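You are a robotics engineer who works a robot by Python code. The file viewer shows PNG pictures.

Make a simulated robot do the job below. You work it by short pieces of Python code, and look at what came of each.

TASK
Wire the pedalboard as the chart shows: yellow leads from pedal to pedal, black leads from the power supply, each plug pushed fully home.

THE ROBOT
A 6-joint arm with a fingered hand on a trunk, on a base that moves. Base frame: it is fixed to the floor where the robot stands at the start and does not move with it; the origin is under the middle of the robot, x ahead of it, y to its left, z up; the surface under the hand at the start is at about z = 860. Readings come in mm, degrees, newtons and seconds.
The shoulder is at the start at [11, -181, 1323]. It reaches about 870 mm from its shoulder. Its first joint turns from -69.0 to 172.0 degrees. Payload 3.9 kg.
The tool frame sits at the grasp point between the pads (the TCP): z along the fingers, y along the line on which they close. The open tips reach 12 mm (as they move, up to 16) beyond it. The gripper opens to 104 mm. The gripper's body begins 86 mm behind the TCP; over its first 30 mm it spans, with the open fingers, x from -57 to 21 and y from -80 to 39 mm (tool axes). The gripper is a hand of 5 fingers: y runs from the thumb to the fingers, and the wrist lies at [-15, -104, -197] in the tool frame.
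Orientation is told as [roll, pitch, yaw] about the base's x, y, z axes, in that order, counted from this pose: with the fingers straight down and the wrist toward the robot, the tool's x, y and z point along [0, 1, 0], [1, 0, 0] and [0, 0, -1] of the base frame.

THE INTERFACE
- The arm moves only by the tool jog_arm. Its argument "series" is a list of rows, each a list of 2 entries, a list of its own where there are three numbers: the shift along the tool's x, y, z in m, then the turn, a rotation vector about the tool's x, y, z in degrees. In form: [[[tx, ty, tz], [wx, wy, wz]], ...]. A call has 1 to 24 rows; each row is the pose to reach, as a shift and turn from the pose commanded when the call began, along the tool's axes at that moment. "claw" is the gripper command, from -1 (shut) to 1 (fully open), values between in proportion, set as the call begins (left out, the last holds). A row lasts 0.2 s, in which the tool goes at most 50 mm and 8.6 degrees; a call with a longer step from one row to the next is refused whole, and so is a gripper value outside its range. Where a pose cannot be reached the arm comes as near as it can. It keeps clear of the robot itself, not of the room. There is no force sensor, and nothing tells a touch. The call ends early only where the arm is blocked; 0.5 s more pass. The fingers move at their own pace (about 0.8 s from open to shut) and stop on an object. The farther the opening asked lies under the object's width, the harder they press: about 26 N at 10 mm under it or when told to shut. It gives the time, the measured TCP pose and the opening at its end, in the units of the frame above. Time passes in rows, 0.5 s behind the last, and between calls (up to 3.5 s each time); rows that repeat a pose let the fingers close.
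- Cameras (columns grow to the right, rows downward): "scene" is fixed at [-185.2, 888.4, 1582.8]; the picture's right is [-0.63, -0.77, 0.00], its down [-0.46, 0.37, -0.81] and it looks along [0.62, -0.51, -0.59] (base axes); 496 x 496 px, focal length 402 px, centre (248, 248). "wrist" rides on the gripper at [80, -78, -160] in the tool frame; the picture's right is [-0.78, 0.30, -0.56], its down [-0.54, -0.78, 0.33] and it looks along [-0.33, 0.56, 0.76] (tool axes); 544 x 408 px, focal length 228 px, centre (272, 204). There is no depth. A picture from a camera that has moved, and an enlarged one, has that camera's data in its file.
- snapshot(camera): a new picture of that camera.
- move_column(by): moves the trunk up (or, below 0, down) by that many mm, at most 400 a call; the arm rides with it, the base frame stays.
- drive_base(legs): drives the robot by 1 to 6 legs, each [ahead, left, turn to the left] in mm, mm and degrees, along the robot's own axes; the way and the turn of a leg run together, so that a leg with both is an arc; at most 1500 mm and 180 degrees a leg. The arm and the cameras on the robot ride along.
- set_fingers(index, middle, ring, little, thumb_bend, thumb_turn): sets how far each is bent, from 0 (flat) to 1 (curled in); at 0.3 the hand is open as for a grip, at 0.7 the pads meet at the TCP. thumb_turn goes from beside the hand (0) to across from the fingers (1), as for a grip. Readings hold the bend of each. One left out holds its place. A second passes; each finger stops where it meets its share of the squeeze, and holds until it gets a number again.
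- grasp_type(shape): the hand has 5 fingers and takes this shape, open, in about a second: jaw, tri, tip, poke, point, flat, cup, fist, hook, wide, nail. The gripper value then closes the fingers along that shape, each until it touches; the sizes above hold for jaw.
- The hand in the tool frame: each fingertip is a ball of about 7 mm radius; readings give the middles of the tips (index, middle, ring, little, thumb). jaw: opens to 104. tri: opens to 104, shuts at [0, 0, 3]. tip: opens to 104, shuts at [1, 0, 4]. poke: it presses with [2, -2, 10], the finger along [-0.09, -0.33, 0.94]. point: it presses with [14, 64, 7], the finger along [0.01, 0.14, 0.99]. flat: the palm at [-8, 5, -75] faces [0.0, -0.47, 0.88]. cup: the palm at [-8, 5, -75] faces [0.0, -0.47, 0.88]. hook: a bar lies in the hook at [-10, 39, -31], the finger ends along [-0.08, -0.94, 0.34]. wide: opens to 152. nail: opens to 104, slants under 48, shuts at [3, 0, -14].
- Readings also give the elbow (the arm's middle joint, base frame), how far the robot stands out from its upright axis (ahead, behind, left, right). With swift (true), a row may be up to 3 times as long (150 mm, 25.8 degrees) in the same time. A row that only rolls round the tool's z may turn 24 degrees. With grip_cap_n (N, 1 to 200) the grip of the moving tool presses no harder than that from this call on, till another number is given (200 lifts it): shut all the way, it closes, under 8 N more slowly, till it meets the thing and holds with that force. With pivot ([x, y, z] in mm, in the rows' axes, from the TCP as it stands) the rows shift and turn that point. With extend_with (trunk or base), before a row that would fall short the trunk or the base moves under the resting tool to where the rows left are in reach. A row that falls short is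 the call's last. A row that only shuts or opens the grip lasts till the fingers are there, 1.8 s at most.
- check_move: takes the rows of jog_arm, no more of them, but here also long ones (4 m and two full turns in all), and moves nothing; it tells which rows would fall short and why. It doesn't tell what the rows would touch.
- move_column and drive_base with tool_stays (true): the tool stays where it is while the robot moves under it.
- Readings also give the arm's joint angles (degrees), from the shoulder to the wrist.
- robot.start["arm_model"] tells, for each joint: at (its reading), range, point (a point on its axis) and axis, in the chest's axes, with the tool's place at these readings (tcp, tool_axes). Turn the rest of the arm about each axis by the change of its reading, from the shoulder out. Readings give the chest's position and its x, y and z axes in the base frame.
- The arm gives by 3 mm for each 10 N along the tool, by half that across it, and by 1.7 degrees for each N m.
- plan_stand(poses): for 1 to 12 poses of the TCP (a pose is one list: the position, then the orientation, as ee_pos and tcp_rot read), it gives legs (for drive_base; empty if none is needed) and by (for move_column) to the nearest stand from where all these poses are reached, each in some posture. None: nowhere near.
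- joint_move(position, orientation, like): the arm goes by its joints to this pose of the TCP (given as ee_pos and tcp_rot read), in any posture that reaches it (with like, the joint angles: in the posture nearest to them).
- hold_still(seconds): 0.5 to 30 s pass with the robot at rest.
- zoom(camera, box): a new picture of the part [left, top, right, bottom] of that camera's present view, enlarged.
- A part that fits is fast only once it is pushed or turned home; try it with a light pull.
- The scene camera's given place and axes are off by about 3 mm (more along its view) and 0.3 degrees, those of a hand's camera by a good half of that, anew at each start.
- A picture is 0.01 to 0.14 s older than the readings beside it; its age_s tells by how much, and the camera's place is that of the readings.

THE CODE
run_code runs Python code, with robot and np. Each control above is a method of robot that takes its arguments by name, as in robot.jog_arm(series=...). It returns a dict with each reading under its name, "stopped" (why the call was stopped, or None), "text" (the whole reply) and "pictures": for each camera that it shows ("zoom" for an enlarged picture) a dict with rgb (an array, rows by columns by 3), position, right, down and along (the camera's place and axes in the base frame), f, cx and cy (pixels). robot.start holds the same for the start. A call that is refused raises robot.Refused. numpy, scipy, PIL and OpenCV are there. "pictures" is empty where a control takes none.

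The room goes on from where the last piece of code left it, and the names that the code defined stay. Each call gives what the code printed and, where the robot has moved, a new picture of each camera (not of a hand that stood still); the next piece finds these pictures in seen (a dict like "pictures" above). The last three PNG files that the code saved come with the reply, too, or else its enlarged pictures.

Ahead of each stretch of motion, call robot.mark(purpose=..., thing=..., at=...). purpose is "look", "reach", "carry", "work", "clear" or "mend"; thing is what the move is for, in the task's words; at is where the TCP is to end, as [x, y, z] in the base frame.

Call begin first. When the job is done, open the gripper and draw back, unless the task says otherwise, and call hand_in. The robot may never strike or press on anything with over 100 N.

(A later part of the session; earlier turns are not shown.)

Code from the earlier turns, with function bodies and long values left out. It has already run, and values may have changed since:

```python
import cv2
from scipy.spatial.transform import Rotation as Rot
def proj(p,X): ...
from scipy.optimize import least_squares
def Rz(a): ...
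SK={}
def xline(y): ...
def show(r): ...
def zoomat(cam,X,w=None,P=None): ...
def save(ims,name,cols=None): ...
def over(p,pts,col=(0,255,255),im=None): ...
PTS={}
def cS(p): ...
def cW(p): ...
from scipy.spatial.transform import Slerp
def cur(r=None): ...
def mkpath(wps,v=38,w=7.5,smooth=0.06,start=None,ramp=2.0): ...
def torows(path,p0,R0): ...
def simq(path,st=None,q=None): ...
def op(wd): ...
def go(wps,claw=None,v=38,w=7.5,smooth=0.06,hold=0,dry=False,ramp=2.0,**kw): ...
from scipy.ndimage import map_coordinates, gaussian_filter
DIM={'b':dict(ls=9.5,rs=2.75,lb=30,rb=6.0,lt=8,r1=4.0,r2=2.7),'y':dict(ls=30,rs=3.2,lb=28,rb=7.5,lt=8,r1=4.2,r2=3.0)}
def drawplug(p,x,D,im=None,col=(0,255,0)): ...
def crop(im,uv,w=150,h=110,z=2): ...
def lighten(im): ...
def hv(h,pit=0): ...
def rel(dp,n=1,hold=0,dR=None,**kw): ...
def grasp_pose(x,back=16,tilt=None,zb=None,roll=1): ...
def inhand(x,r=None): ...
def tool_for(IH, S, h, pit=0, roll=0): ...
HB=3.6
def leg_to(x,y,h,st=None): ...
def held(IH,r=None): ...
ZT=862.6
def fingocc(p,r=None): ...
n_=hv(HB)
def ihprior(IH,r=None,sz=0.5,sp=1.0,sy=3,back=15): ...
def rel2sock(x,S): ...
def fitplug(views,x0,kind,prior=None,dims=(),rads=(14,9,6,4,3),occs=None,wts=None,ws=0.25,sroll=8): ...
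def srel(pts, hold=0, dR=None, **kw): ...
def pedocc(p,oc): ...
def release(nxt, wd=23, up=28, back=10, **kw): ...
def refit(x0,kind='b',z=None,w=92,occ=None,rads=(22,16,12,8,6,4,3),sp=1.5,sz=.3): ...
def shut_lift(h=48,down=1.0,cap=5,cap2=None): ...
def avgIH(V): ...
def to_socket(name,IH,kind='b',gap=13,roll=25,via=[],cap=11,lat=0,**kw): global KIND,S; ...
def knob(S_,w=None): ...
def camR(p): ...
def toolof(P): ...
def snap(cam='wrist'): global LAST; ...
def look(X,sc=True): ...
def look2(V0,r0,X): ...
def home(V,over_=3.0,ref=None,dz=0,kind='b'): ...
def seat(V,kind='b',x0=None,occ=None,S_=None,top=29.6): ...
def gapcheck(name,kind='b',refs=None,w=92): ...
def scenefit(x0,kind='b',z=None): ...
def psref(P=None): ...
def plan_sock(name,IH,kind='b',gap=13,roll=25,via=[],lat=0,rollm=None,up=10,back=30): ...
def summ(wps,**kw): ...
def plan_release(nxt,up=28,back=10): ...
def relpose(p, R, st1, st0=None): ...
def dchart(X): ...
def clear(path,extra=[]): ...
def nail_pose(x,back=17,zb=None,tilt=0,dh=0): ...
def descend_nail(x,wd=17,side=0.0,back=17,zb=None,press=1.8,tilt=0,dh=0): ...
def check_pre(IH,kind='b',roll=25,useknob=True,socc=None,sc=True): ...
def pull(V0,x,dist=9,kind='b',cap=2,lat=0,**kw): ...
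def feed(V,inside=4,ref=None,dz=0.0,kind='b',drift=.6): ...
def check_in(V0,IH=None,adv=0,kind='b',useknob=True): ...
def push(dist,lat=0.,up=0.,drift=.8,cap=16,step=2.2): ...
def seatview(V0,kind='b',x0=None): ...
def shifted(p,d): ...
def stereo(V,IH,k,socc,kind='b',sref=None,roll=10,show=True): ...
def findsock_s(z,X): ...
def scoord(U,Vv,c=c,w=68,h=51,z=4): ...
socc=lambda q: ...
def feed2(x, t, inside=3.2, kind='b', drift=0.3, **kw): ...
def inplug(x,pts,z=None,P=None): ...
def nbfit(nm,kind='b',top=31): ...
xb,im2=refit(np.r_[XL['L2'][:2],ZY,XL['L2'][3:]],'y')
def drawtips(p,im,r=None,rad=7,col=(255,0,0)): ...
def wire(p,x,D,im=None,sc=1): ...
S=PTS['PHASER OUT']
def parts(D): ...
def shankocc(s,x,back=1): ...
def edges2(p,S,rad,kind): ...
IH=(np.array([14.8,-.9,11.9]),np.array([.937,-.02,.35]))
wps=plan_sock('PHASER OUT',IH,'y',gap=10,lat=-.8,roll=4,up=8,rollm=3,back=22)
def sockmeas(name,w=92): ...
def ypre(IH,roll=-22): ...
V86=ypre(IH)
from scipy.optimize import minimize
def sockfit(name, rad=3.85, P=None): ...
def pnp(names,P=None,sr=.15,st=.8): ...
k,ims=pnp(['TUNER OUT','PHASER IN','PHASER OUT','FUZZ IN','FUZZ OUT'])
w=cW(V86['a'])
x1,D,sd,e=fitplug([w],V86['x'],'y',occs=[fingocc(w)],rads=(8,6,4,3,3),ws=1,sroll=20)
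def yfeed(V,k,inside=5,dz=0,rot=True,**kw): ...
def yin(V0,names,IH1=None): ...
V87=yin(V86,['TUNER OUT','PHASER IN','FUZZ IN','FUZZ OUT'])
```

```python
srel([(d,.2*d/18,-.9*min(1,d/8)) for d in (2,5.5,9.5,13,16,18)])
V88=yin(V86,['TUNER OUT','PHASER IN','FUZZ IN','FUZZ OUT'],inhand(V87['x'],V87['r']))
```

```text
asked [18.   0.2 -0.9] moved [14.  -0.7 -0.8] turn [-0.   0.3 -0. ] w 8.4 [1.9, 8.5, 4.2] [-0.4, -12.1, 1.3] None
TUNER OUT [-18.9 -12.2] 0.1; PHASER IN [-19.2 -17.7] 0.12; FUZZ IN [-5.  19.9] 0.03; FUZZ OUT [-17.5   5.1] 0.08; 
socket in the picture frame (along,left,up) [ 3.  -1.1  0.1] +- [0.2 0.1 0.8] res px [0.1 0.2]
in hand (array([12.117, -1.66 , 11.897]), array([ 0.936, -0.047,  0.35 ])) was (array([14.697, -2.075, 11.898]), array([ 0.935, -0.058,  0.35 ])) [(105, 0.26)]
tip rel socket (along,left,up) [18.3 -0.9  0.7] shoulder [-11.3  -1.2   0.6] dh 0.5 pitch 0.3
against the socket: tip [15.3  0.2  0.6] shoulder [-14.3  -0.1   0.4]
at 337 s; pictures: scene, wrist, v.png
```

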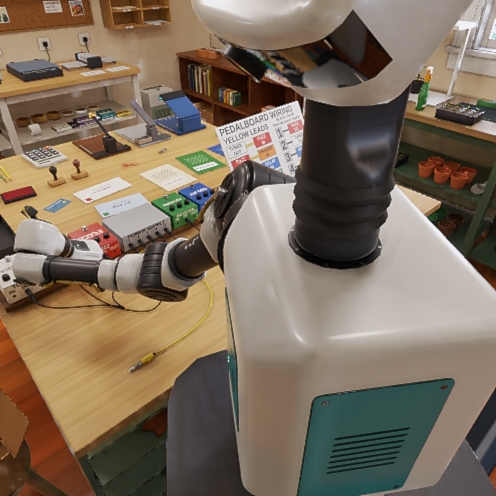

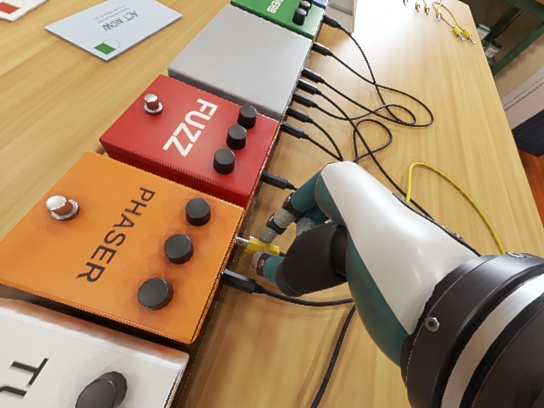

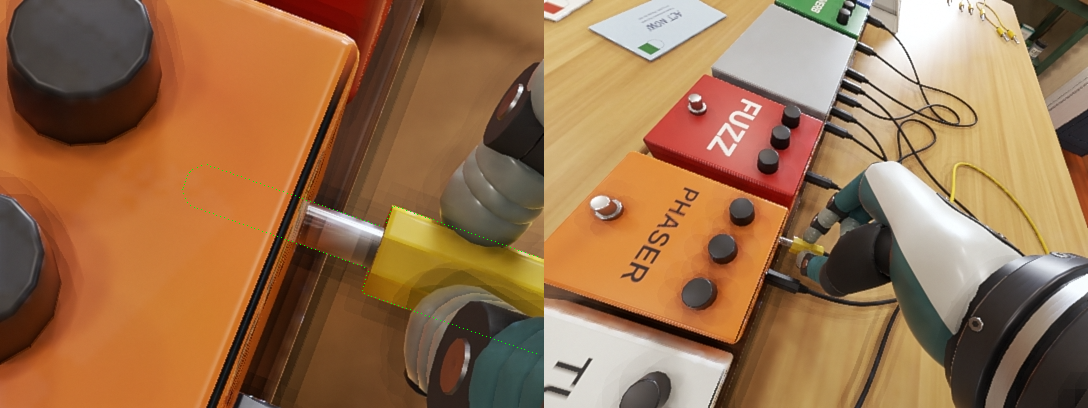

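```python
srel([(-2.5,0,0),(-5.5,.2,-1.5),(-7.2,.4,-2.8)],claw=op(17),grip_cap_n=18)
srel([(0,0,0)],claw=-1,grip_cap_n=18)
def yseat(V0,x0=None,save_=True):
    V=look2(V0,None,S);w=cW(V['a']);fo=fingocc(w)
    x0=np.r_[S+[0,-.5,0],HB,0,V0['x'][5]] if x0 is None else x0
    x,D,sd,e=fitplug([w],x0,'y',occs=[pedocc(w,fo)],prior=lambda x:[(x[2]-S[2])/.2,x[4]/.5],rads=(26,20,16,12,8,6,4,3),sroll=20)
    s=Rz(HB).T@(x[:3]-S);print('shoulder',s.round(2),'dh',round(x[3]-HB,1),e,'in hand',inhand(x)[0]);V['x']=x
    if save_: save([drawplug(w,x,D),V['full']['rgb']],'v.png')
    return V
V89=yseat(V86,np.r_[S-n_*11,HB,0,-22])
```

```text
asked [-7.2  0.4 -2.8] moved [-4.9  1.7 -4.5] turn [ 0.  -0.2 -0.1] w 17.3 [0.2, 14.4, 4.6] [0.0, -16.4, 1.9] None
asked [0 0 0] moved [ 0.3 -0.   0.1] turn [0. 0. 0.] w 10.2 [0.9, 10.2, 4.3] [0.1, -11.7, 2.1] None
shoulder [-9.6 -0.6 -0. ] dh -0.0 [(105, 0.6)] in hand [17.7 -1.4  9.2]
at 339 s; pictures: scene, wrist, v.png
```

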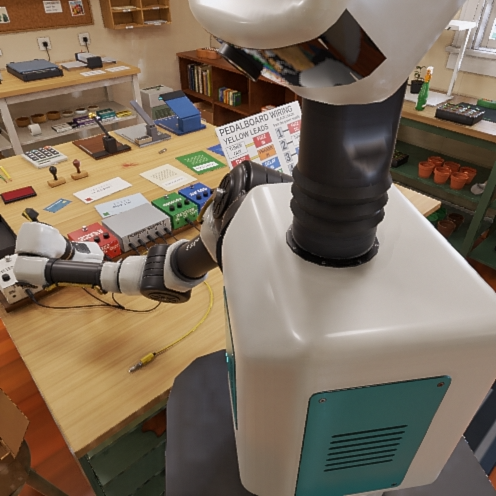

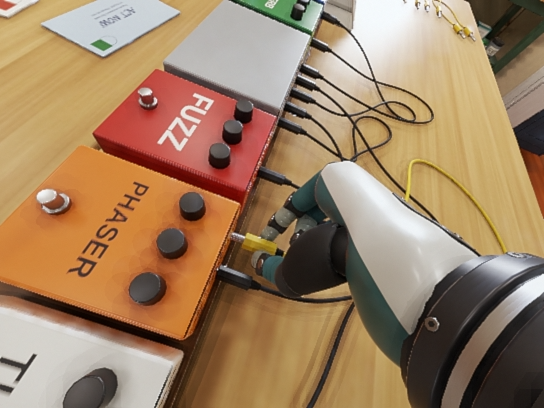

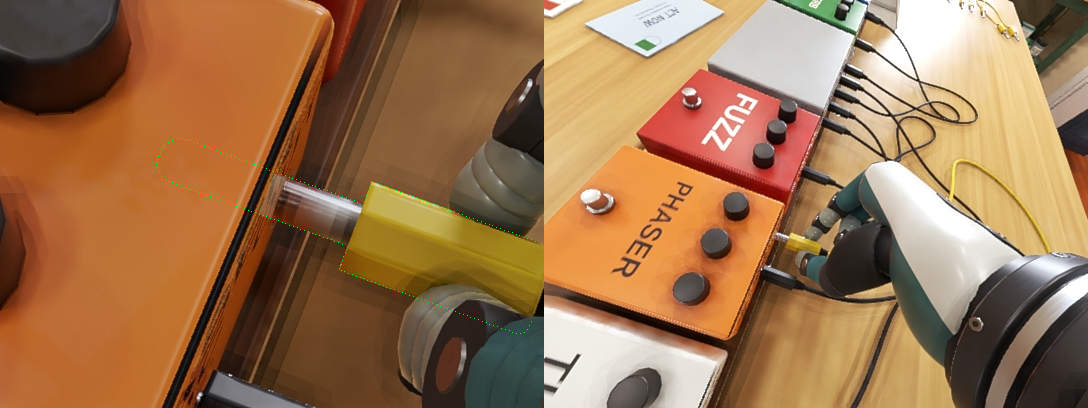

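```python
push(15.2,lat=0,up=0.3,drift=.8,cap=18,step=2.6)
V90=yseat(V86,np.r_[S-n_*1,HB,0,V89['x'][5]])
```

```text
asked [15.2  0.8  0.3] moved [ 9.8  0.8 -0.6] turn [ 0.1  0.4 -0.2] w 10.0 [0.9, 10.2, 4.3] [-2.7, -11.8, 1.7] None
shoulder [-1.  -1.3  0. ] dh -1.0 [(39, 0.25)] in hand [15.5 -1.2  7.8]
at 341 s; pictures: scene, wrist, v.png
```

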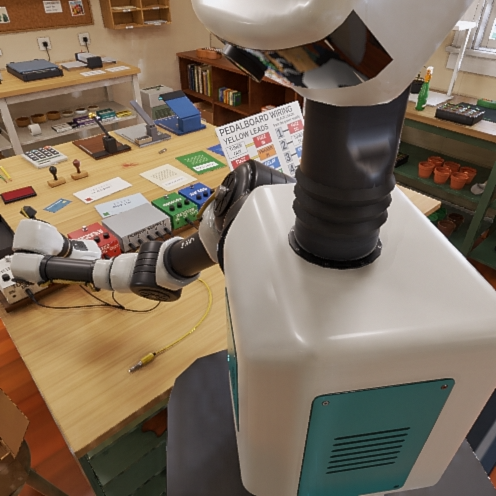

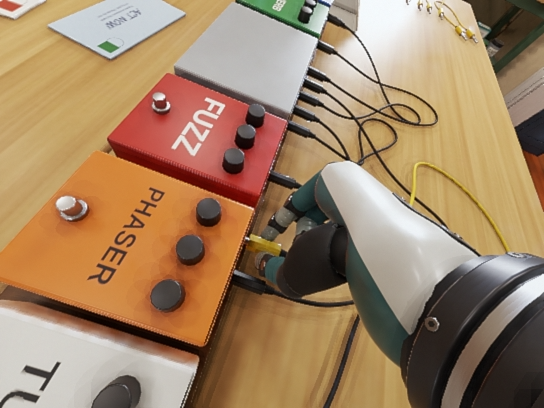

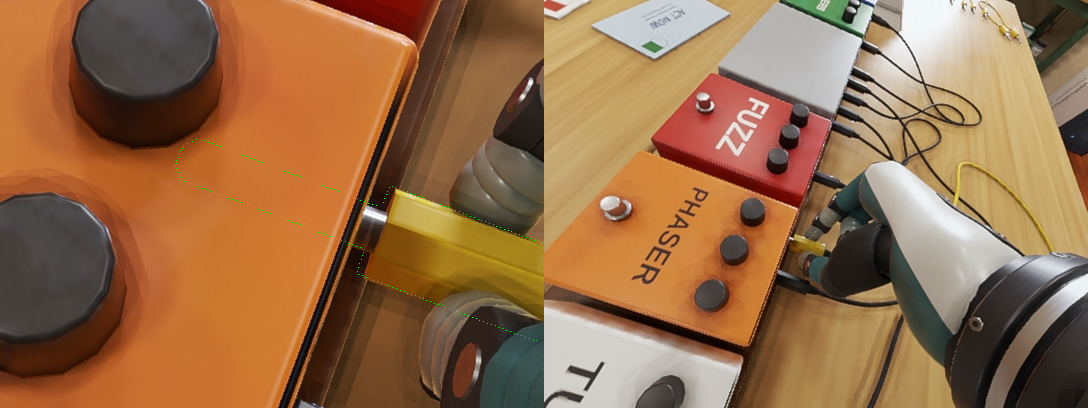

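```python
def yseat(x0=None,roll=-22,save_=True,fresh=True):
    V=dict(full=snap() if fresh else seen['wrist']);V['r']=LAST
    V['a']=zoomat('wrist',S-n_*14,92);w=cW(V['a']);fo=fingocc(w)
    x0=np.r_[S+[0,-.5,0],HB,0,roll] if x0 is None else x0
    Rq=Rz(HB);top=29.6
    A=proj(w,S+[0,0,top]+hv(HB+90)*30);B=proj(w,S+[0,0,top]-hv(HB+90)*30);nn=np.array([(B-A)[1],-(B-A)[0]]);nn/=np.linalg.norm(nn);nn*=np.sign(nn[0])
    x,D,sd,e=fitplug([w],x0,'y',occs=[lambda q:fo(q) or (q-A)@nn<9],prior=lambda x:[(x[2]-S[2])/.2,x[4]/.5],rads=(26,20,16,12,8,6,4,3),sroll=20)
    pts=np.array([S+Rq@[0,t,top] for t in np.linspace(-14,14,15)]);uv=proj(w,pts);d=proj(w,pts-Rq@[1,0,0])-uv
    ts=np.arange(-3,3,.05);P=uv[:,None]+ts[None,:,None]*d[:,None]-.5;g=gaussian_filter(w['rgb'].astype(float),(.8,.8,0))
    v=np.stack([map_coordinates(g[...,k],[P[...,1],P[...,0]],order=1,mode='nearest') for k in range(3)],-1).sum(-1);te=np.median(ts[v.argmin(1)])
    s=Rq.T@(x[:3]-S);print('shoulder',s.round(2),'dh',round(x[3]-HB,1),'edge',round(-te,2),'shoulder-edge',round(s[0]+te,2),e,'in hand',inhand(x)[0]);V['x']=x
    V['im']=drawplug(w,x,D)
    if save_: save([V['im'],crop(w['rgb'],proj(w,S),90,68,3)],'v.png')
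    return V
V90=yseat(np.r_[S-n_*2.5,HB,0,-22])
print(LAST['fingertips'])
```

```text
shoulder [-1.6 -1.2 -0. ] dh -0.1 edge 2.3 shoulder-edge -3.95 [(86, 0.56)] in hand [14.9 -1.2  7.6]
[[0.9, 10.2, 4.3], [-8.4, -2.3, -58.3], [-25.3, -5.3, -65.0], [-36.9, -5.8, -71.1], [-2.7, -11.8, 1.7]]
at 341 s; pictures: v.png
```

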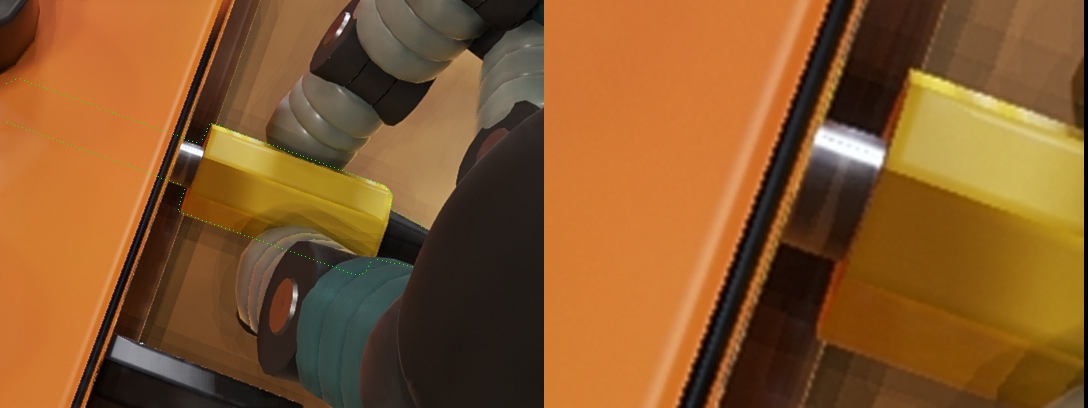

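```python
push(5.5,lat=0,up=0.5,drift=.5,cap=25,step=1.4)
V91=yseat(np.r_[S+n_*1,HB,0,-22])
```

```text
asked [5.5 0.5 0.5] moved [2.5 1.5 0.6] turn [-0.  0.  0.] w 9.0 [1.4, 11.0, 4.3] [-2.0, -10.7, 2.9] None
shoulder [ 0.6 -0.7 -0. ] dh 0.5 edge 1.1 shoulder-edge -0.54 [(64, 0.31)] in hand [14.2 -0.4  8.8]
at 342 s; pictures: scene, wrist, v.png
```

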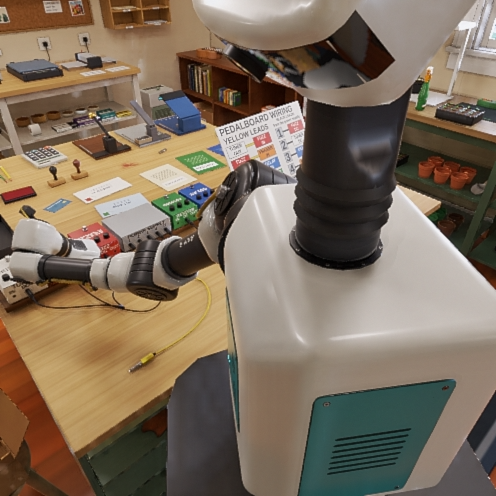

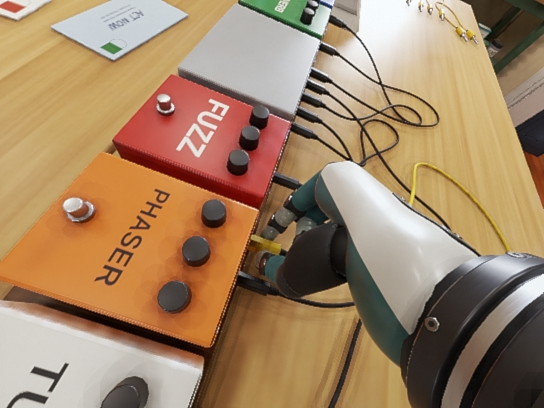

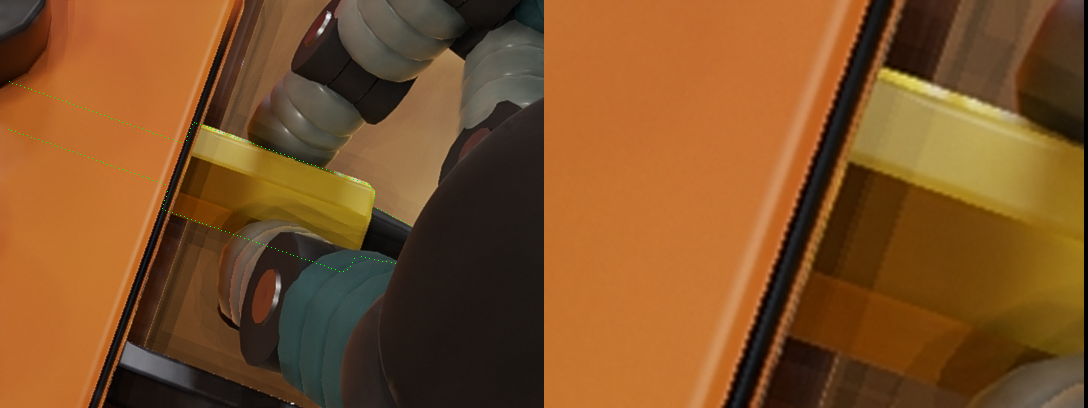

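```python
robot.mark(purpose='work',thing="light pull on the yellow plug in PHASER OUT",at=[726,700,905])
def ypull(dist=14,lat=-1.5,up=0,cap=2.5):
    return srel([(-dist*s,lat*min(1,s*1.6),up*min(1,s*1.6)) for s in (.18,.38,.56,.72,.87,1)],claw=-1,grip_cap_n=cap)
ypull(14,-1.3)
V92=yseat(np.r_[S,HB,0,-22])
k,ims=pnp(['TUNER OUT','PHASER IN','FUZZ IN','FUZZ OUT'])
```

```text
asked [-14.   -1.3   0. ] moved [-7.4  0.  -0.7] turn [ 0.  -0.4  0.1] w 10.7 [1.4, 11.0, 4.3] [2.6, -14.6, 2.6] None
shoulder [ 1.2 -1.1 -0. ] dh -0.8 edge 1.45 shoulder-edge -0.28 [(91, 0.23)] in hand [21.4 -1.6 11.7]
TUNER OUT [-20.6  -5.1] 0.06; PHASER IN [-18.2 -17.3] 0.07; FUZZ IN [ -3.6 -21. ] 0.02; FUZZ OUT [ -1. -19.] 0.05; Traceback (most recent call last):
  File "code166", line 6, in <module>
    k,ims=pnp(['TUNER OUT','PHASER IN','FUZZ IN','FUZZ OUT'])
          ~~~^^^^^^^^^^^^^^^^^^^^^^^^^^^^^^^^^^^^^^^^^^^^^^^^
  File "code159", line 26, in pnp
    s=least_squares(res,np.zeros(6),loss='soft_l1');cov=np.linalg.inv(s.jac.T@s.jac)
  File "code159", line 25, in res
    def res(a): return np.r_[np.concatenate([(proj(z,tf(a,X))-uv)/1.2 for z,uv,X,q in ob]),a[:3]/st,a[3:]/sr]
                             ~~~~~~~~~~~~~~^^^^^^^^^^^^^^^^^^^^^^^^^^^^^^^^^^^^^^^^^^^^^^^
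ValueError: need at least one array to concatenate
at 344 s; pictures: scene, wrist, v.png
```

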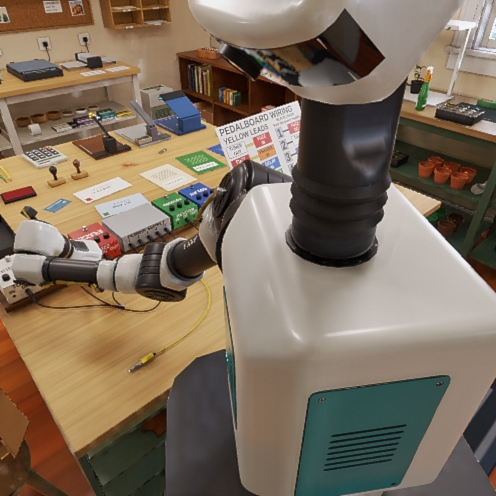

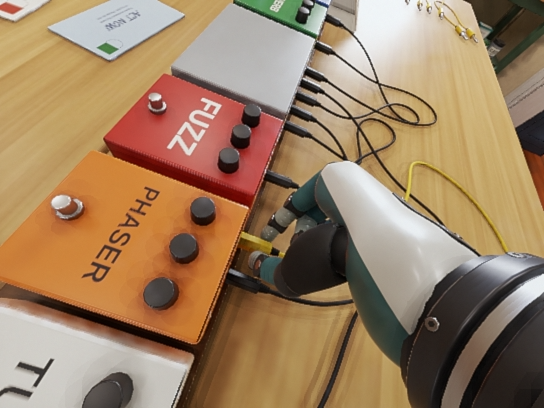

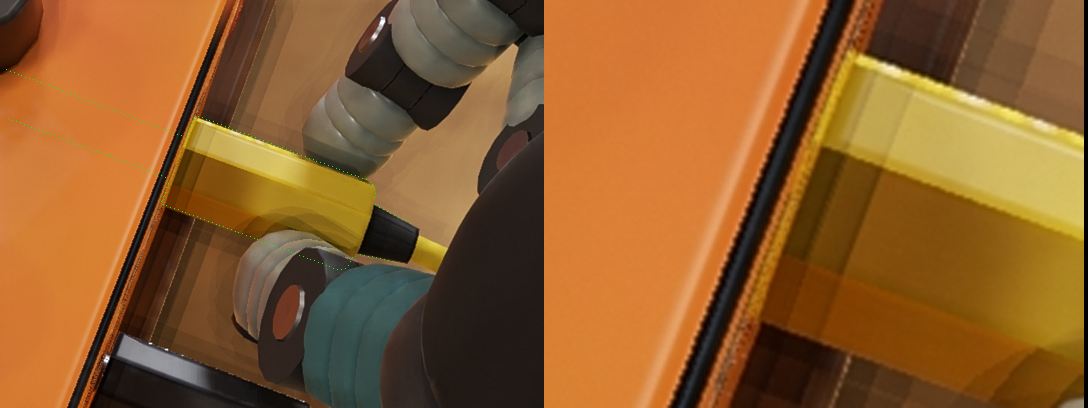

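```python
snap('scene')
xb2,im=scenefit(np.r_[xb[:2],867.6,xb[3],0,-12],'y',z=867.6);save([im],'v.png')
pg,Rg=grasp_pose(xb2,back=17,tilt=22,zb=ZT+6.2,roll=0);ph=pg-Rg[:,2]*24
p,R=cur()
for yb,dx in ((620,0),(580,0),(540,0),(620,-40),(580,-40)):
    st1=(xline(yb)+4+dx,yb,59,0);p1,R1=relpose(ph+[0,0,25],Rg,st1)
    pm=p*.62+p1*.38+[0,45,0];pm[2]=955;Rm=Slerp([0,1],Rot.from_matrix([R,R1]))(.33).as_matrix()
    wps=plan_release([(pm,Rm),(p1,R1)])
    print(yb,dx,p1.round(),end=' ');Q=summ(wps)
    pp,RR=relpose(pg,Rg,st1);path=mkpath(wps+[(pp,RR)],v=45,w=8.2);print(Q[-1].round(),robot.check_move(series=torows(path,p,R))['text'][:150])
```

```text
scene fit [388.2 714.  867.6  96.3   0.4  -3.9] [-2.6 -0.2 -0.  -0.9] [(182, 0.66)]
620 0 [391. 757. 919.] 17 min [ -44.    29.4    0.    61.2  -13.2 -106.7   90.2    0. ] max [ 23.8  35.7   0.  136.6  -3.3 -61.8 136.5   0. ] step 10.106537557246583
[-44.  29.   0. 137. -13. -62.  90.   0.] every row is in reach
fingertips at the last pose, as now bent (base frame): [[399.0, 771.0, 870.0], [389.0, 738.0, 920.0], [388.0, 721.0, 920.0], [38
580 0 [389. 797. 919.] 17 min [ -31.8   14.2    0.    61.2  -15.4 -106.7   72.7    0. ] max [ 23.8  35.3   0.  134.8  -4.  -68.  136.5   0. ] step 9.753905316382742
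[-32.  14.   0. 135. -13. -68.  73.   0.] every row is in reach
fingertips at the last pose, as now bent (base frame): [[397.0, 811.0, 870.0], [387.0, 778.0, 920.0], [386.0, 761.0, 920.0], [38
540 0 [387. 837. 919.] 17 min [ -22.6    3.5    0.    61.1  -19.9 -106.6   62.6    0. ] max [ 23.9  35.1   0.  131.2  -4.5 -71.2 136.5   0. ] step 9.396010778575857
[-23.   3.   0. 131. -16. -71.  63.   0.] would fall short: row 16 (row 16: the arm would meet the robot's body; short by 5.0 mm and 0.0 degrees; the last pose is in reach with the trunk moved
620 -40 [431. 757. 919.] 17 min [ -47.    32.8    0.    61.1   -9.9 -105.7  108.4    0. ] max [ 23.8  48.5   0.  132.2  -3.4 -58.1 136.5   0. ] step 9.49598526445584
[-47.  48.   0. 132. -10. -58. 108.   0.] every row is in reach
fingertips at the last pose, as now bent (base frame): [[439.0, 771.0, 870.0], [429.0, 738.0, 920.0], [428.0, 721.0, 920.0], [42
580 -40 [429. 797. 919.] 17 min [ -31.3   28.2    0.    61.1  -10.5 -105.7   83.4    0. ] max [ 23.9  35.3   0.  131.2  -4.2 -66.5 136.5   0. ] step 9.143553781487952
[-31.  28.   0. 131.  -7. -67.  83.   0.] every row is in reach
fingertips at the last pose, as now bent (base frame): [[437.0, 811.0, 870.0], [427.0, 778.0, 920.0], [426.0, 761.0, 920.0], [42
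at 344 s; pictures: scene, wrist, v.png
```

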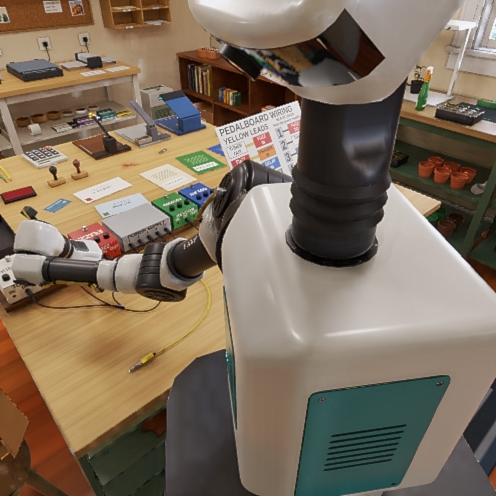

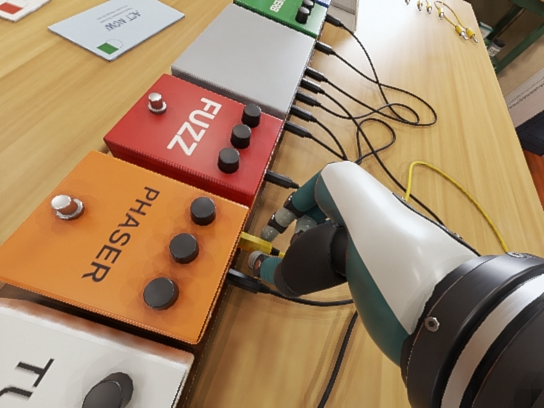

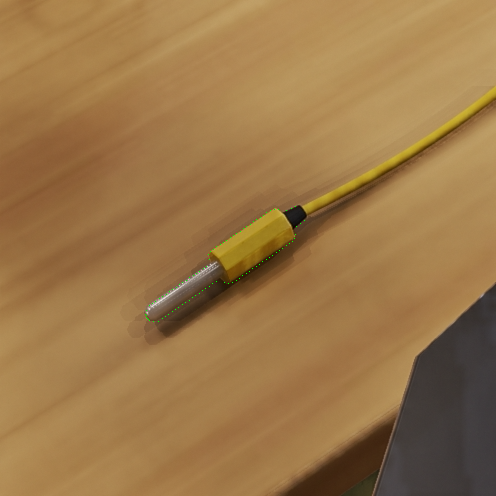

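```python
yb=600;st1=(xline(yb)+4-12,yb,59,0)
xb2[:2]+=[1,.3]
pg,Rg=grasp_pose(xb2,back=17,tilt=22,zb=ZT+6.2,roll=0);ph=pg-Rg[:,2]*20+[0,0,22]
p1,R1=relpose(ph,Rg,st1);p,R=cur()
pm=p*.62+p1*.38+[0,40,0];pm[2]=955;Rm=Slerp([0,1],Rot.from_matrix([R,R1]))(.33).as_matrix()
summ(plan_release([(pm,Rm),(p1,R1)]))
robot.mark(purpose='clear',thing="yellow plug in PHASER OUT",at=[round(v) for v in p1])
release([(pm,Rm),(p1,R1)],wd=19)
robot.mark(purpose='reach',thing="long yellow lead's second plug",at=[round(v) for v in pg])
show(robot.drive_base(legs=[leg_to(*st1[:3])]))
snap();snap('scene')
xb3,im=refit(xb2,'y',z=867.6);print(LAST['fingertips'])
save([im],'v.png')
```

```text
17 min [ -36.7   24.4    0.    61.2  -11.9 -106.4   83.     0. ] max [ 23.8  35.6   0.  133.6  -3.5 -63.9 136.5   0. ] step 9.845328545751741
t 348.7 stopped None pos [400.6, 779.8, 913.1] rot [22.1, 0.1, 6.5] w 18.2 q [-34.8, 22.6, 0.0, 132.9, -10.9, -64.5, 80.5] base [-27.7, 688.9, 59.2] trunk [-425.0, 32.0]
t 350.6 stopped None pos [391.5, 690.3, 913.9] rot [22.0, 0.2, 6.4] w 18.2 q [-34.7, 22.7, 0.0, 132.9, -10.8, -64.6, 80.5] base [-38.9, 598.6, 58.8] trunk [-425.0, 32.0]
plug [388.8 714.3 867.6  95.5   0.1 -11.6] moved [-0.4  0.   0.  -0.8] [(211, 0.25)]
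[[0.5, 16.8, 4.1], [-8.1, -4.0, -47.1], [-25.0, -6.8, -54.9], [-37.1, -8.4, -61.6], [-0.2, -18.0, 2.4]]
at 351 s; pictures: scene, wrist, v.png
```

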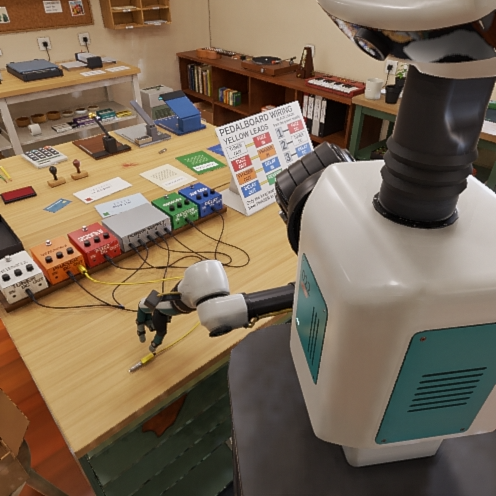

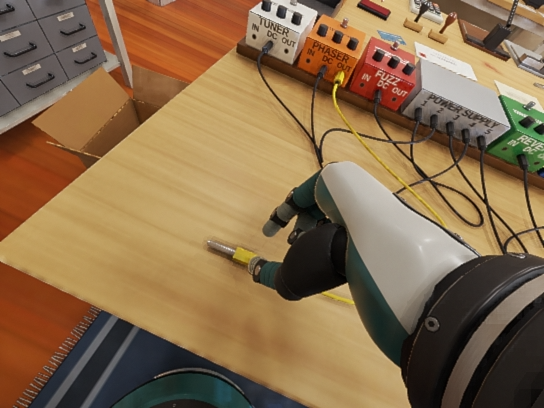

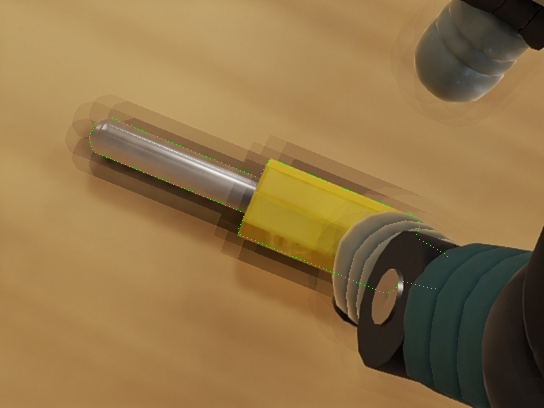

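```python
ZY=867.6
def ypick(x,back=17,wd=26,zb=None,lift=30):
    x=x.copy();x[4]=0
    pg,Rg=grasp_pose(x,back=back,tilt=22,zb=ZT+5.6 if zb is None else zb,roll=0.5)
    go([(pg+[0,0,16]-hv(x[3])*3,Rg),(pg,Rg)],v=10,smooth=.08,claw=op(wd),grip_cap_n=6)
    p,R=cur();print('tips at',[(Rz(x[3]).T@(p+R@np.array(LAST['fingertips'][i])-x[:3])).round(1) for i in (0,4)])
    r=rel([0,0,0],1,hold=0,claw=-1,grip_cap_n=6)
    return pg
def ylift(h=30,cap=11):
    p,R=cur();zs=[4,11,19,26,30] if h<=30 else [4,11,19,28,h-4,h]
    r=show(robot.jog_arm(series=[[(R.T@np.array([0,0,z])/1000).tolist(),[0,0,0]] for z in zs],claw=-1,grip_cap_n=cap));print(r['fingertips'][0],r['fingertips'][4])
def ymeas(IH0,roll=-15,socc=None,sc=True):
    xg=held(IH0);xg[5]=roll
    V=look(xg[:3]);w=cW(V['a']);s=cS(V['s']);s['new']=1
    x1,D,sd,e=fitplug([w],xg,'y',occs=[fingocc(w)],prior=ihprior(IH0,sz=.3,sp=.5),rads=(26,22,16,12,8,6,4,3),ws=1,sroll=20)
    with np.printoptions(precision=3): print('wrist+prior',inhand(x1),e,round(x1[5]))
    xf,D,sd,e=fitplug([w],x1,'y',occs=[fingocc(w)],rads=(8,6,4,3,3),ws=1,sroll=20)
    with np.printoptions(precision=3): print('wrist free ',inhand(xf),e)
    x=x1
    if sc:
        x,D,sd,e=fitplug([w,s],x1,'y',occs=[fingocc(w),socc or fingocc(s)],wts=[1,1.5],rads=(12,12,8,6,4,3,3),ws=1,sroll=20)
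        with np.printoptions(precision=3): print('stereo     ',inhand(x),e)
    V['x']=x;V['x1']=x1;V['xf']=xf
    save([drawplug(w,x,D),crop(drawtips(s,drawplug(s,x,D)),proj(s,x[:3]),90,68,3)],'v.png');return V
pg=ypick(xb3)
S=PTS['DELAY IN']
robot.mark(purpose='carry',thing="long yellow lead's second plug to DELAY IN",at=[718,279,909])
ylift()
IHY=(np.array([15.7,-1.2,11.9]),np.array([.935,-.02,.355]))
V93=ymeas(IHY)
```

```text
t 352.3 stopped None pos [390.2, 697.0, 873.8] rot [21.9, 0.5, 5.3] w 23.3 q [-32.2, 15.7, 0.0, 125.3, -14.0, -59.0, 77.0] base [-38.9, 598.8, 58.8] trunk [-425.0, 32.0]
tips [0.1, 20.2, 4.2] [0.2, -20.8, 3.3]
tips at [array([-15.8, -19.9,   2.2]), array([-15.8,  21.1,   3.4])]
t 353.6 stopped None pos [390.1, 697.0, 873.4] rot [21.8, 0.7, 5.3] w 7.7 q [-32.1, 15.8, 0.0, 125.2, -13.8, -59.2, 77.0] base [-38.9, 598.8, 58.8] trunk [-425.0, 32.0]
tips [1.7, 9.5, 4.1] [0.4, -14.0, 3.3]
t 355.0 stopped None pos [389.7, 693.8, 901.8] rot [21.8, 0.7, 5.3] w 7.2 q [-32.6, 18.6, 0.0, 130.8, -12.0, -64.5, 77.8] base [-38.9, 598.8, 58.8] trunk [-425.0, 32.0]
[1.2, 9.7, 4.3] [0.4, -14.0, 3.3]
wrist+prior (array([13.868, -1.475, 11.935]), array([ 0.934, -0.034,  0.356])) [(236, 0.87)] 12
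wrist free  (array([14.147, -1.742, 11.398]), array([ 0.937, -0.04 ,  0.346])) [(235, 0.48)]
stereo      (array([13.908, -1.306, 12.38 ]), array([ 0.931, -0.033,  0.362])) [(234, 0.71), (128, 0.25)]
at 355 s; pictures: scene, wrist, v.png
```

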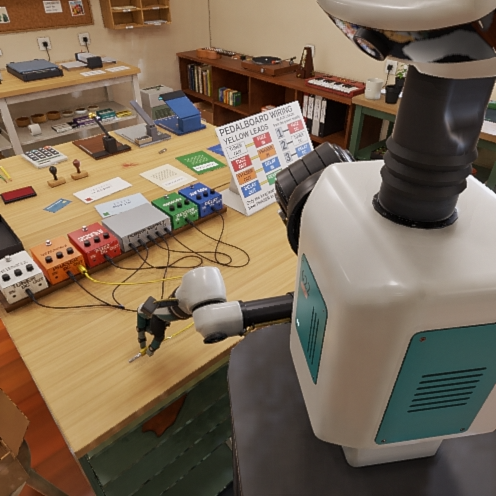

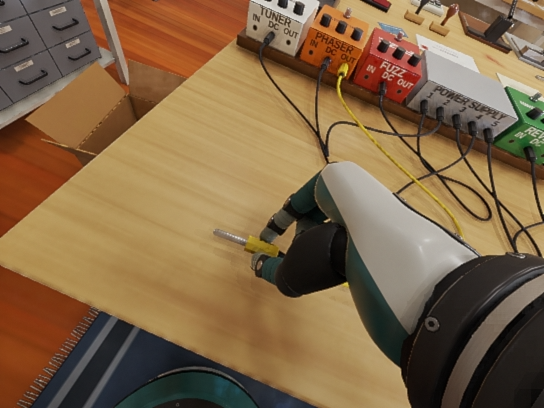

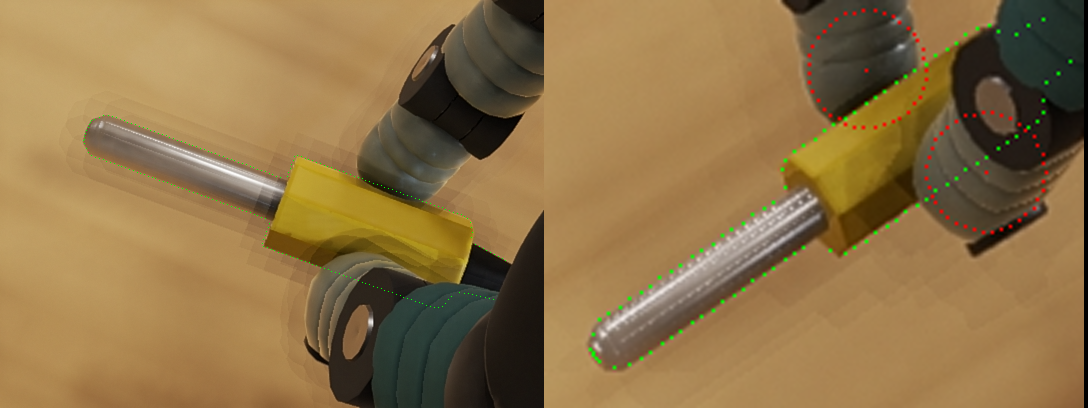

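```python
IH=(np.array([13.9,-1.4,11.9]),np.array([.933,-.03,.357]))
yb=265;st1=(xline(yb)+4,yb,59,0)
pv,Rv=tool_for(IH,S-n_*165+[0,48,68],HB+48,0,2)
p1,R1=relpose(pv,Rv,st1);print(p1,pv)
p,R=cur()
w1=[(p+[25,0,50],R),(p1,R1)]
Q=summ(w1)
path=mkpath(plan_sock('DELAY IN',IH,'y',gap=10,lat=-.5,roll=2,up=10,rollm=2,back=25),start=(pv,Rv))
Q2=simq(path,st=st1,q=Q[-1,:7]);print(Q2.min(0),Q2.max(0),Q2[-1],clear(path))
assert Q[:,7].max()<.5 and Q2[:,7].max()<.5 and Q[:,1].max()<74 and Q2[:,1].max()<74
go(w1)
r=show(robot.drive_base(legs=[leg_to(*st1[:3])]));print(r['fingertips'][0],r['fingertips'][4])
V94=ymeas(IH,roll=12)
```

```text
[571.4 638.2 976.2] [599.8 306.5 976.2]
10 min [-35.   21.7   0.  121.8 -10.6 -94.1  80.2   0. ] max [-21.   60.    0.  136.6  13.3 -66.1 132.7   0. ] step 11.72485981867004
[ -18.7   32.9    0.    65.3   -8.1 -104.9  127.5    0. ] [ 21.3  55.3   0.  120.4  11.8 -95.6 137.2   0. ] [  21.3   32.9    0.    65.3   -8.1 -101.4  137.2    0. ] {'cam': 189, 'wrist': 220, 'mcp': 96, 'pip': 70, 'thumbIP': 154, 'thumb': 158, 'little': 109, 'back': 137, 'tips': 110}
t 357.5 stopped None pos [572.2, 640.1, 976.6] rot [21.0, 1.7, -40.2] w 7.2 q [-18.4, 54.6, 0.0, 120.9, 10.4, -95.1, 129.0] base [-38.9, 598.8, 58.8] trunk [-425.0, 32.0]
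tips [1.2, 9.7, 4.3] [0.4, -14.0, 3.3]
t 360.7 stopped None pos [599.3, 306.6, 977.2] rot [21.0, 1.8, -39.9] w 7.2 q [-18.4, 54.2, 0.0, 120.9, 10.1, -95.1, 128.7] base [-12.2, 268.4, 58.7] trunk [-425.0, 32.0]
[1.2, 9.7, 4.3] [0.4, -14.0, 3.3]
wrist+prior (array([14.389, -1.243, 11.849]), array([ 0.934, -0.009,  0.356])) [(223, 0.44)] 14
wrist free  (array([14.91 , -2.243,  9.506]), array([ 0.941, -0.018,  0.337])) [(224, 0.5)]
stereo      (array([14.837, -2.069,  9.923]), array([ 0.943, -0.02 ,  0.331])) [(222, 0.47), (87, 0.52)]
at 361 s; pictures: scene, wrist, v.png
```

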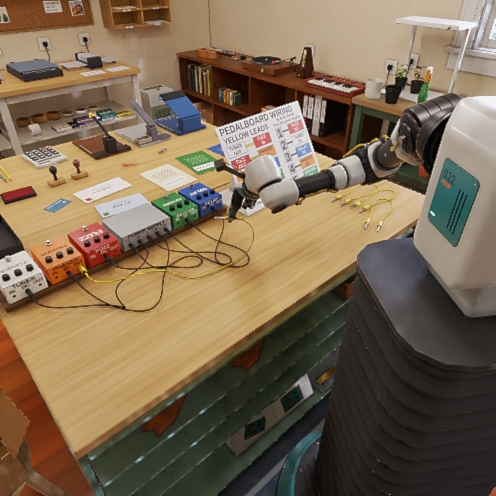

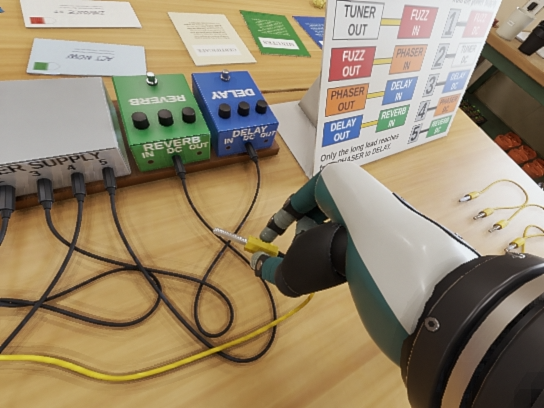

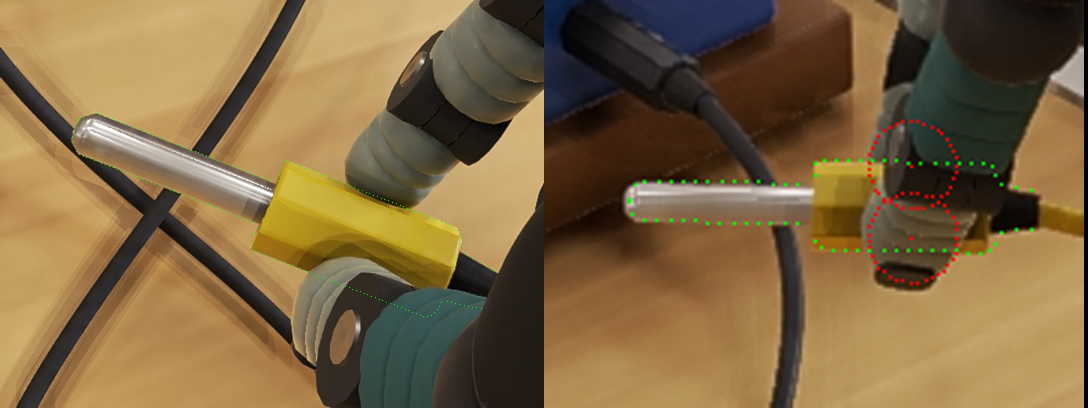

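```python
IH=(np.array([14.6,-1.7,10.9]),np.array([.938,-.015,.345]))
wps=plan_sock('DELAY IN',IH,'y',gap=10,lat=-.5,roll=2,up=10,rollm=2,back=25);summ(wps)
go(wps,v=26)
def ypre(IH,names,roll=-22,socc=None):
    xg=held(IH);xg[5]=roll
    V=look(xg[:3]+n_*2);w=cW(V['a']);oc=fingocc(w)
    x,D,sd,e=fitplug([w],xg,'y',occs=[oc],prior=ihprior(IH,sz=.1,sp=.25),rads=(22,16,12,8,6,4,3),ws=1,sroll=20)
    with np.printoptions(precision=3): print('in hand',inhand(x),e,round(x[5]),'reading minus picture pose',Rz(HB).T@(np.array(LAST['ee_read'])-LAST['ee_pos']))
    V['t'],V['sh']=rel2sock(x,S);V['x']=x
    xf,D,sd,e=fitplug([w],x,'y',occs=[oc],rads=(8,6,4,3,3),ws=1,sroll=20)
    with np.printoptions(precision=3): print('free   ',inhand(xf),e)
    V['tf'],_=rel2sock(xf,S);V['xf']=xf
    V['k'],ims=pnp(names);print('tip against socket',(V['t']-V['k']).round(1),'free',(V['tf']-V['k']).round(1))
    s=cS(V['s'])
    save([over(w,[S+Rz(HB)@V['k']],im=drawplug(w,x,D)),lighten(crop(over(s,[PTS[k] for k in SK],im=drawplug(s,x,D)),proj(s,x[:3]+n_*20),68,51,4)),cv2.resize(np.hstack(ims+[np.zeros((300,300,3),np.uint8)]*max(0,4-len(ims)))[:,:1500],None,fx=.36,fy=.36)],'v.png');return V
V95=ypre(IH,['REVERB IN','REVERB OUT','DELAY IN','DELAY OUT'],roll=14)
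```

```text
9 min [ -19.1   33.2    0.    65.    -7.6 -104.3  127.2    0. ] max [ 21.4  55.7   0.  120.3  11.6 -95.  135.9   0. ] step 9.975128652486404
t 363.6 stopped None pos [719.9, 276.4, 907.1] rot [19.9, 1.9, -87.3] w 7.1 q [22.1, 32.8, 0.0, 64.3, -8.3, -100.7, 135.9] base [-12.2, 268.4, 58.7] trunk [-425.0, 32.0]
tips [1.2, 9.7, 4.3] [0.1, -13.2, 3.2]
in hand (array([14.633, -1.538, 10.898]), array([ 0.938, -0.023,  0.345])) [(233, 0.42)] 59 reading minus picture pose [ 0.373 -0.146 -1.476]
tip rel socket (along,left,up) [-8.1 -1.4  1.1] shoulder [-37.7  -1.7   1.3] dh 0.4 pitch -0.3
free    (array([15.356, -2.001, 10.063]), array([ 0.926, -0.009,  0.377])) [(232, 0.43)]
tip rel socket (along,left,up) [-7.7 -1.4  1.1] shoulder [-37.3  -1.2   2.3] dh -0.3 pitch -2.2
REVERB IN [-10.1   3.7] 0.17; REVERB OUT [-4.1 -2.5] 0.16; DELAY IN [-2.5 -4.3] 0.13; DELAY OUT [ 0.1 -5.5] 0.1; 
socket in the picture frame (along,left,up) [0.3 0.2 1.7] +- [0.1 0.1 0.3] res px [ 0.4 -0.1 -0.5  0.2 -0.1  0.1]
tip against socket [-8.4 -1.6 -0.6] free [-8.  -1.6 -0.6]
at 364 s; pictures: scene, wrist, v.png
```

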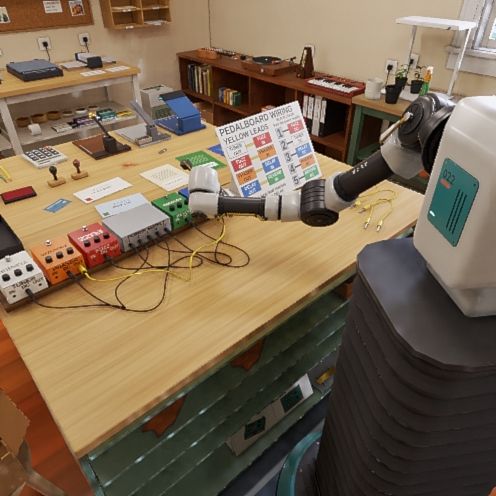

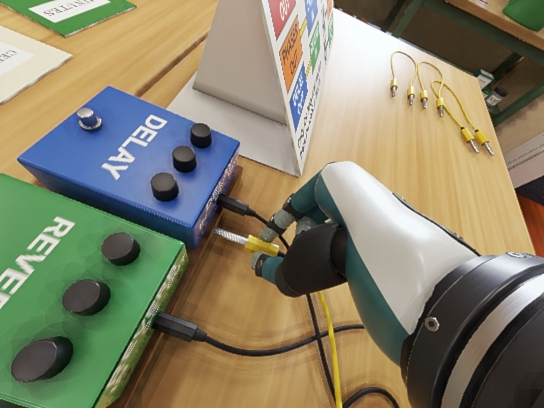

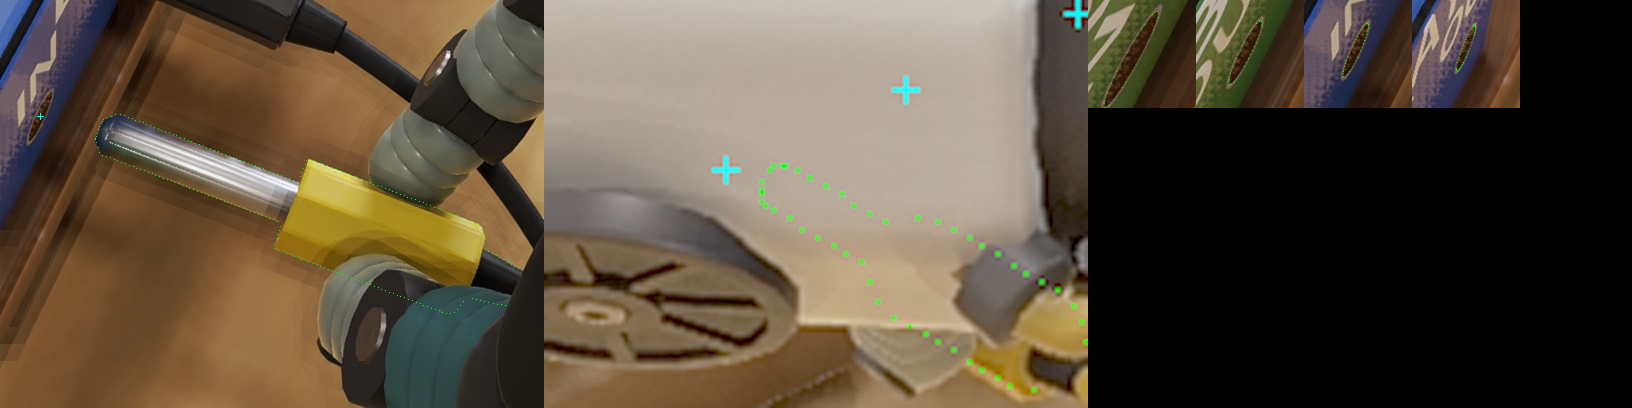

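```python
robot.mark(purpose='work',thing="push the yellow plug home in DELAY IN",at=[760,280,907])
yfeed(V95,V95['k'],inside=6,rot=False)
V96=yin(V95,['REVERB IN','REVERB OUT','DELAY OUT'])
```

```text
asked [14.4  1.6  0.6] moved [14.4  3.2 -1.3] turn [-0.1 -0.   0. ] w 7.2 [1.2, 9.7, 4.3] [0.1, -13.2, 3.2] None
REVERB IN [-0.3  7.5] 0.14; REVERB OUT [-4.6 -9.2] 0.13; DELAY OUT [-18.4  -9.5] 0.09; 
socket in the picture frame (along,left,up) [ 1.1 -0.1  3.5] +- [0.5 0.2 1.4] res px [-0.9 -1.   1.1  2.5]
in hand (array([14.665, -1.295, 10.899]), array([ 0.939, -0.01 ,  0.345])) was (array([14.633, -1.538, 10.898]), array([ 0.938, -0.023,  0.345])) [(184, 0.3)]
tip rel socket (along,left,up) [ 7.  -0.5  1. ] shoulder [-22.6  -0.3   1.1] dh -0.3 pitch -0.3
against the socket: tip [ 5.9 -0.4 -2.5] shoulder [-23.7  -0.2  -2.3]
at 365 s; pictures: scene, wrist, v.png
```

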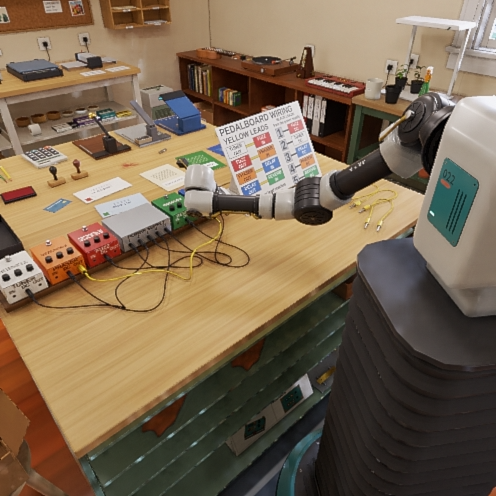

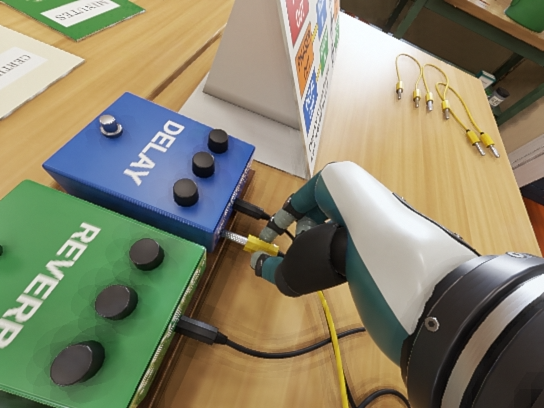

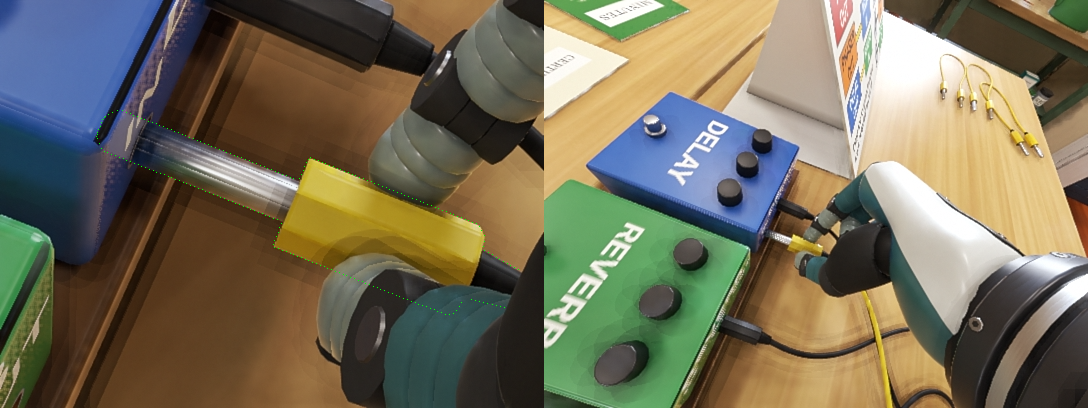

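```python
srel([(d,.5*d/25,-.4*min(1,d/8)) for d in (1.5,4.5,8.5,12.5,16,19,22,25)],claw=-1,grip_cap_n=22)
V97=yseat(np.r_[S-n_*4,HB,0,14])
```

```text
asked [25.   0.5 -0.4] moved [18.6 -0.   0.5] turn [-0.   0.3 -0.2] w 4.8 [1.5, 9.3, 3.7] [-2.8, -11.2, 1.9] None
shoulder [-8.3 -0.1 -0. ] dh 0.1 edge 0.5 shoulder-edge -8.82 [(103, 0.29)] in hand [10.2 -0.7 11. ]
at 368 s; pictures: scene, wrist, v.png
```

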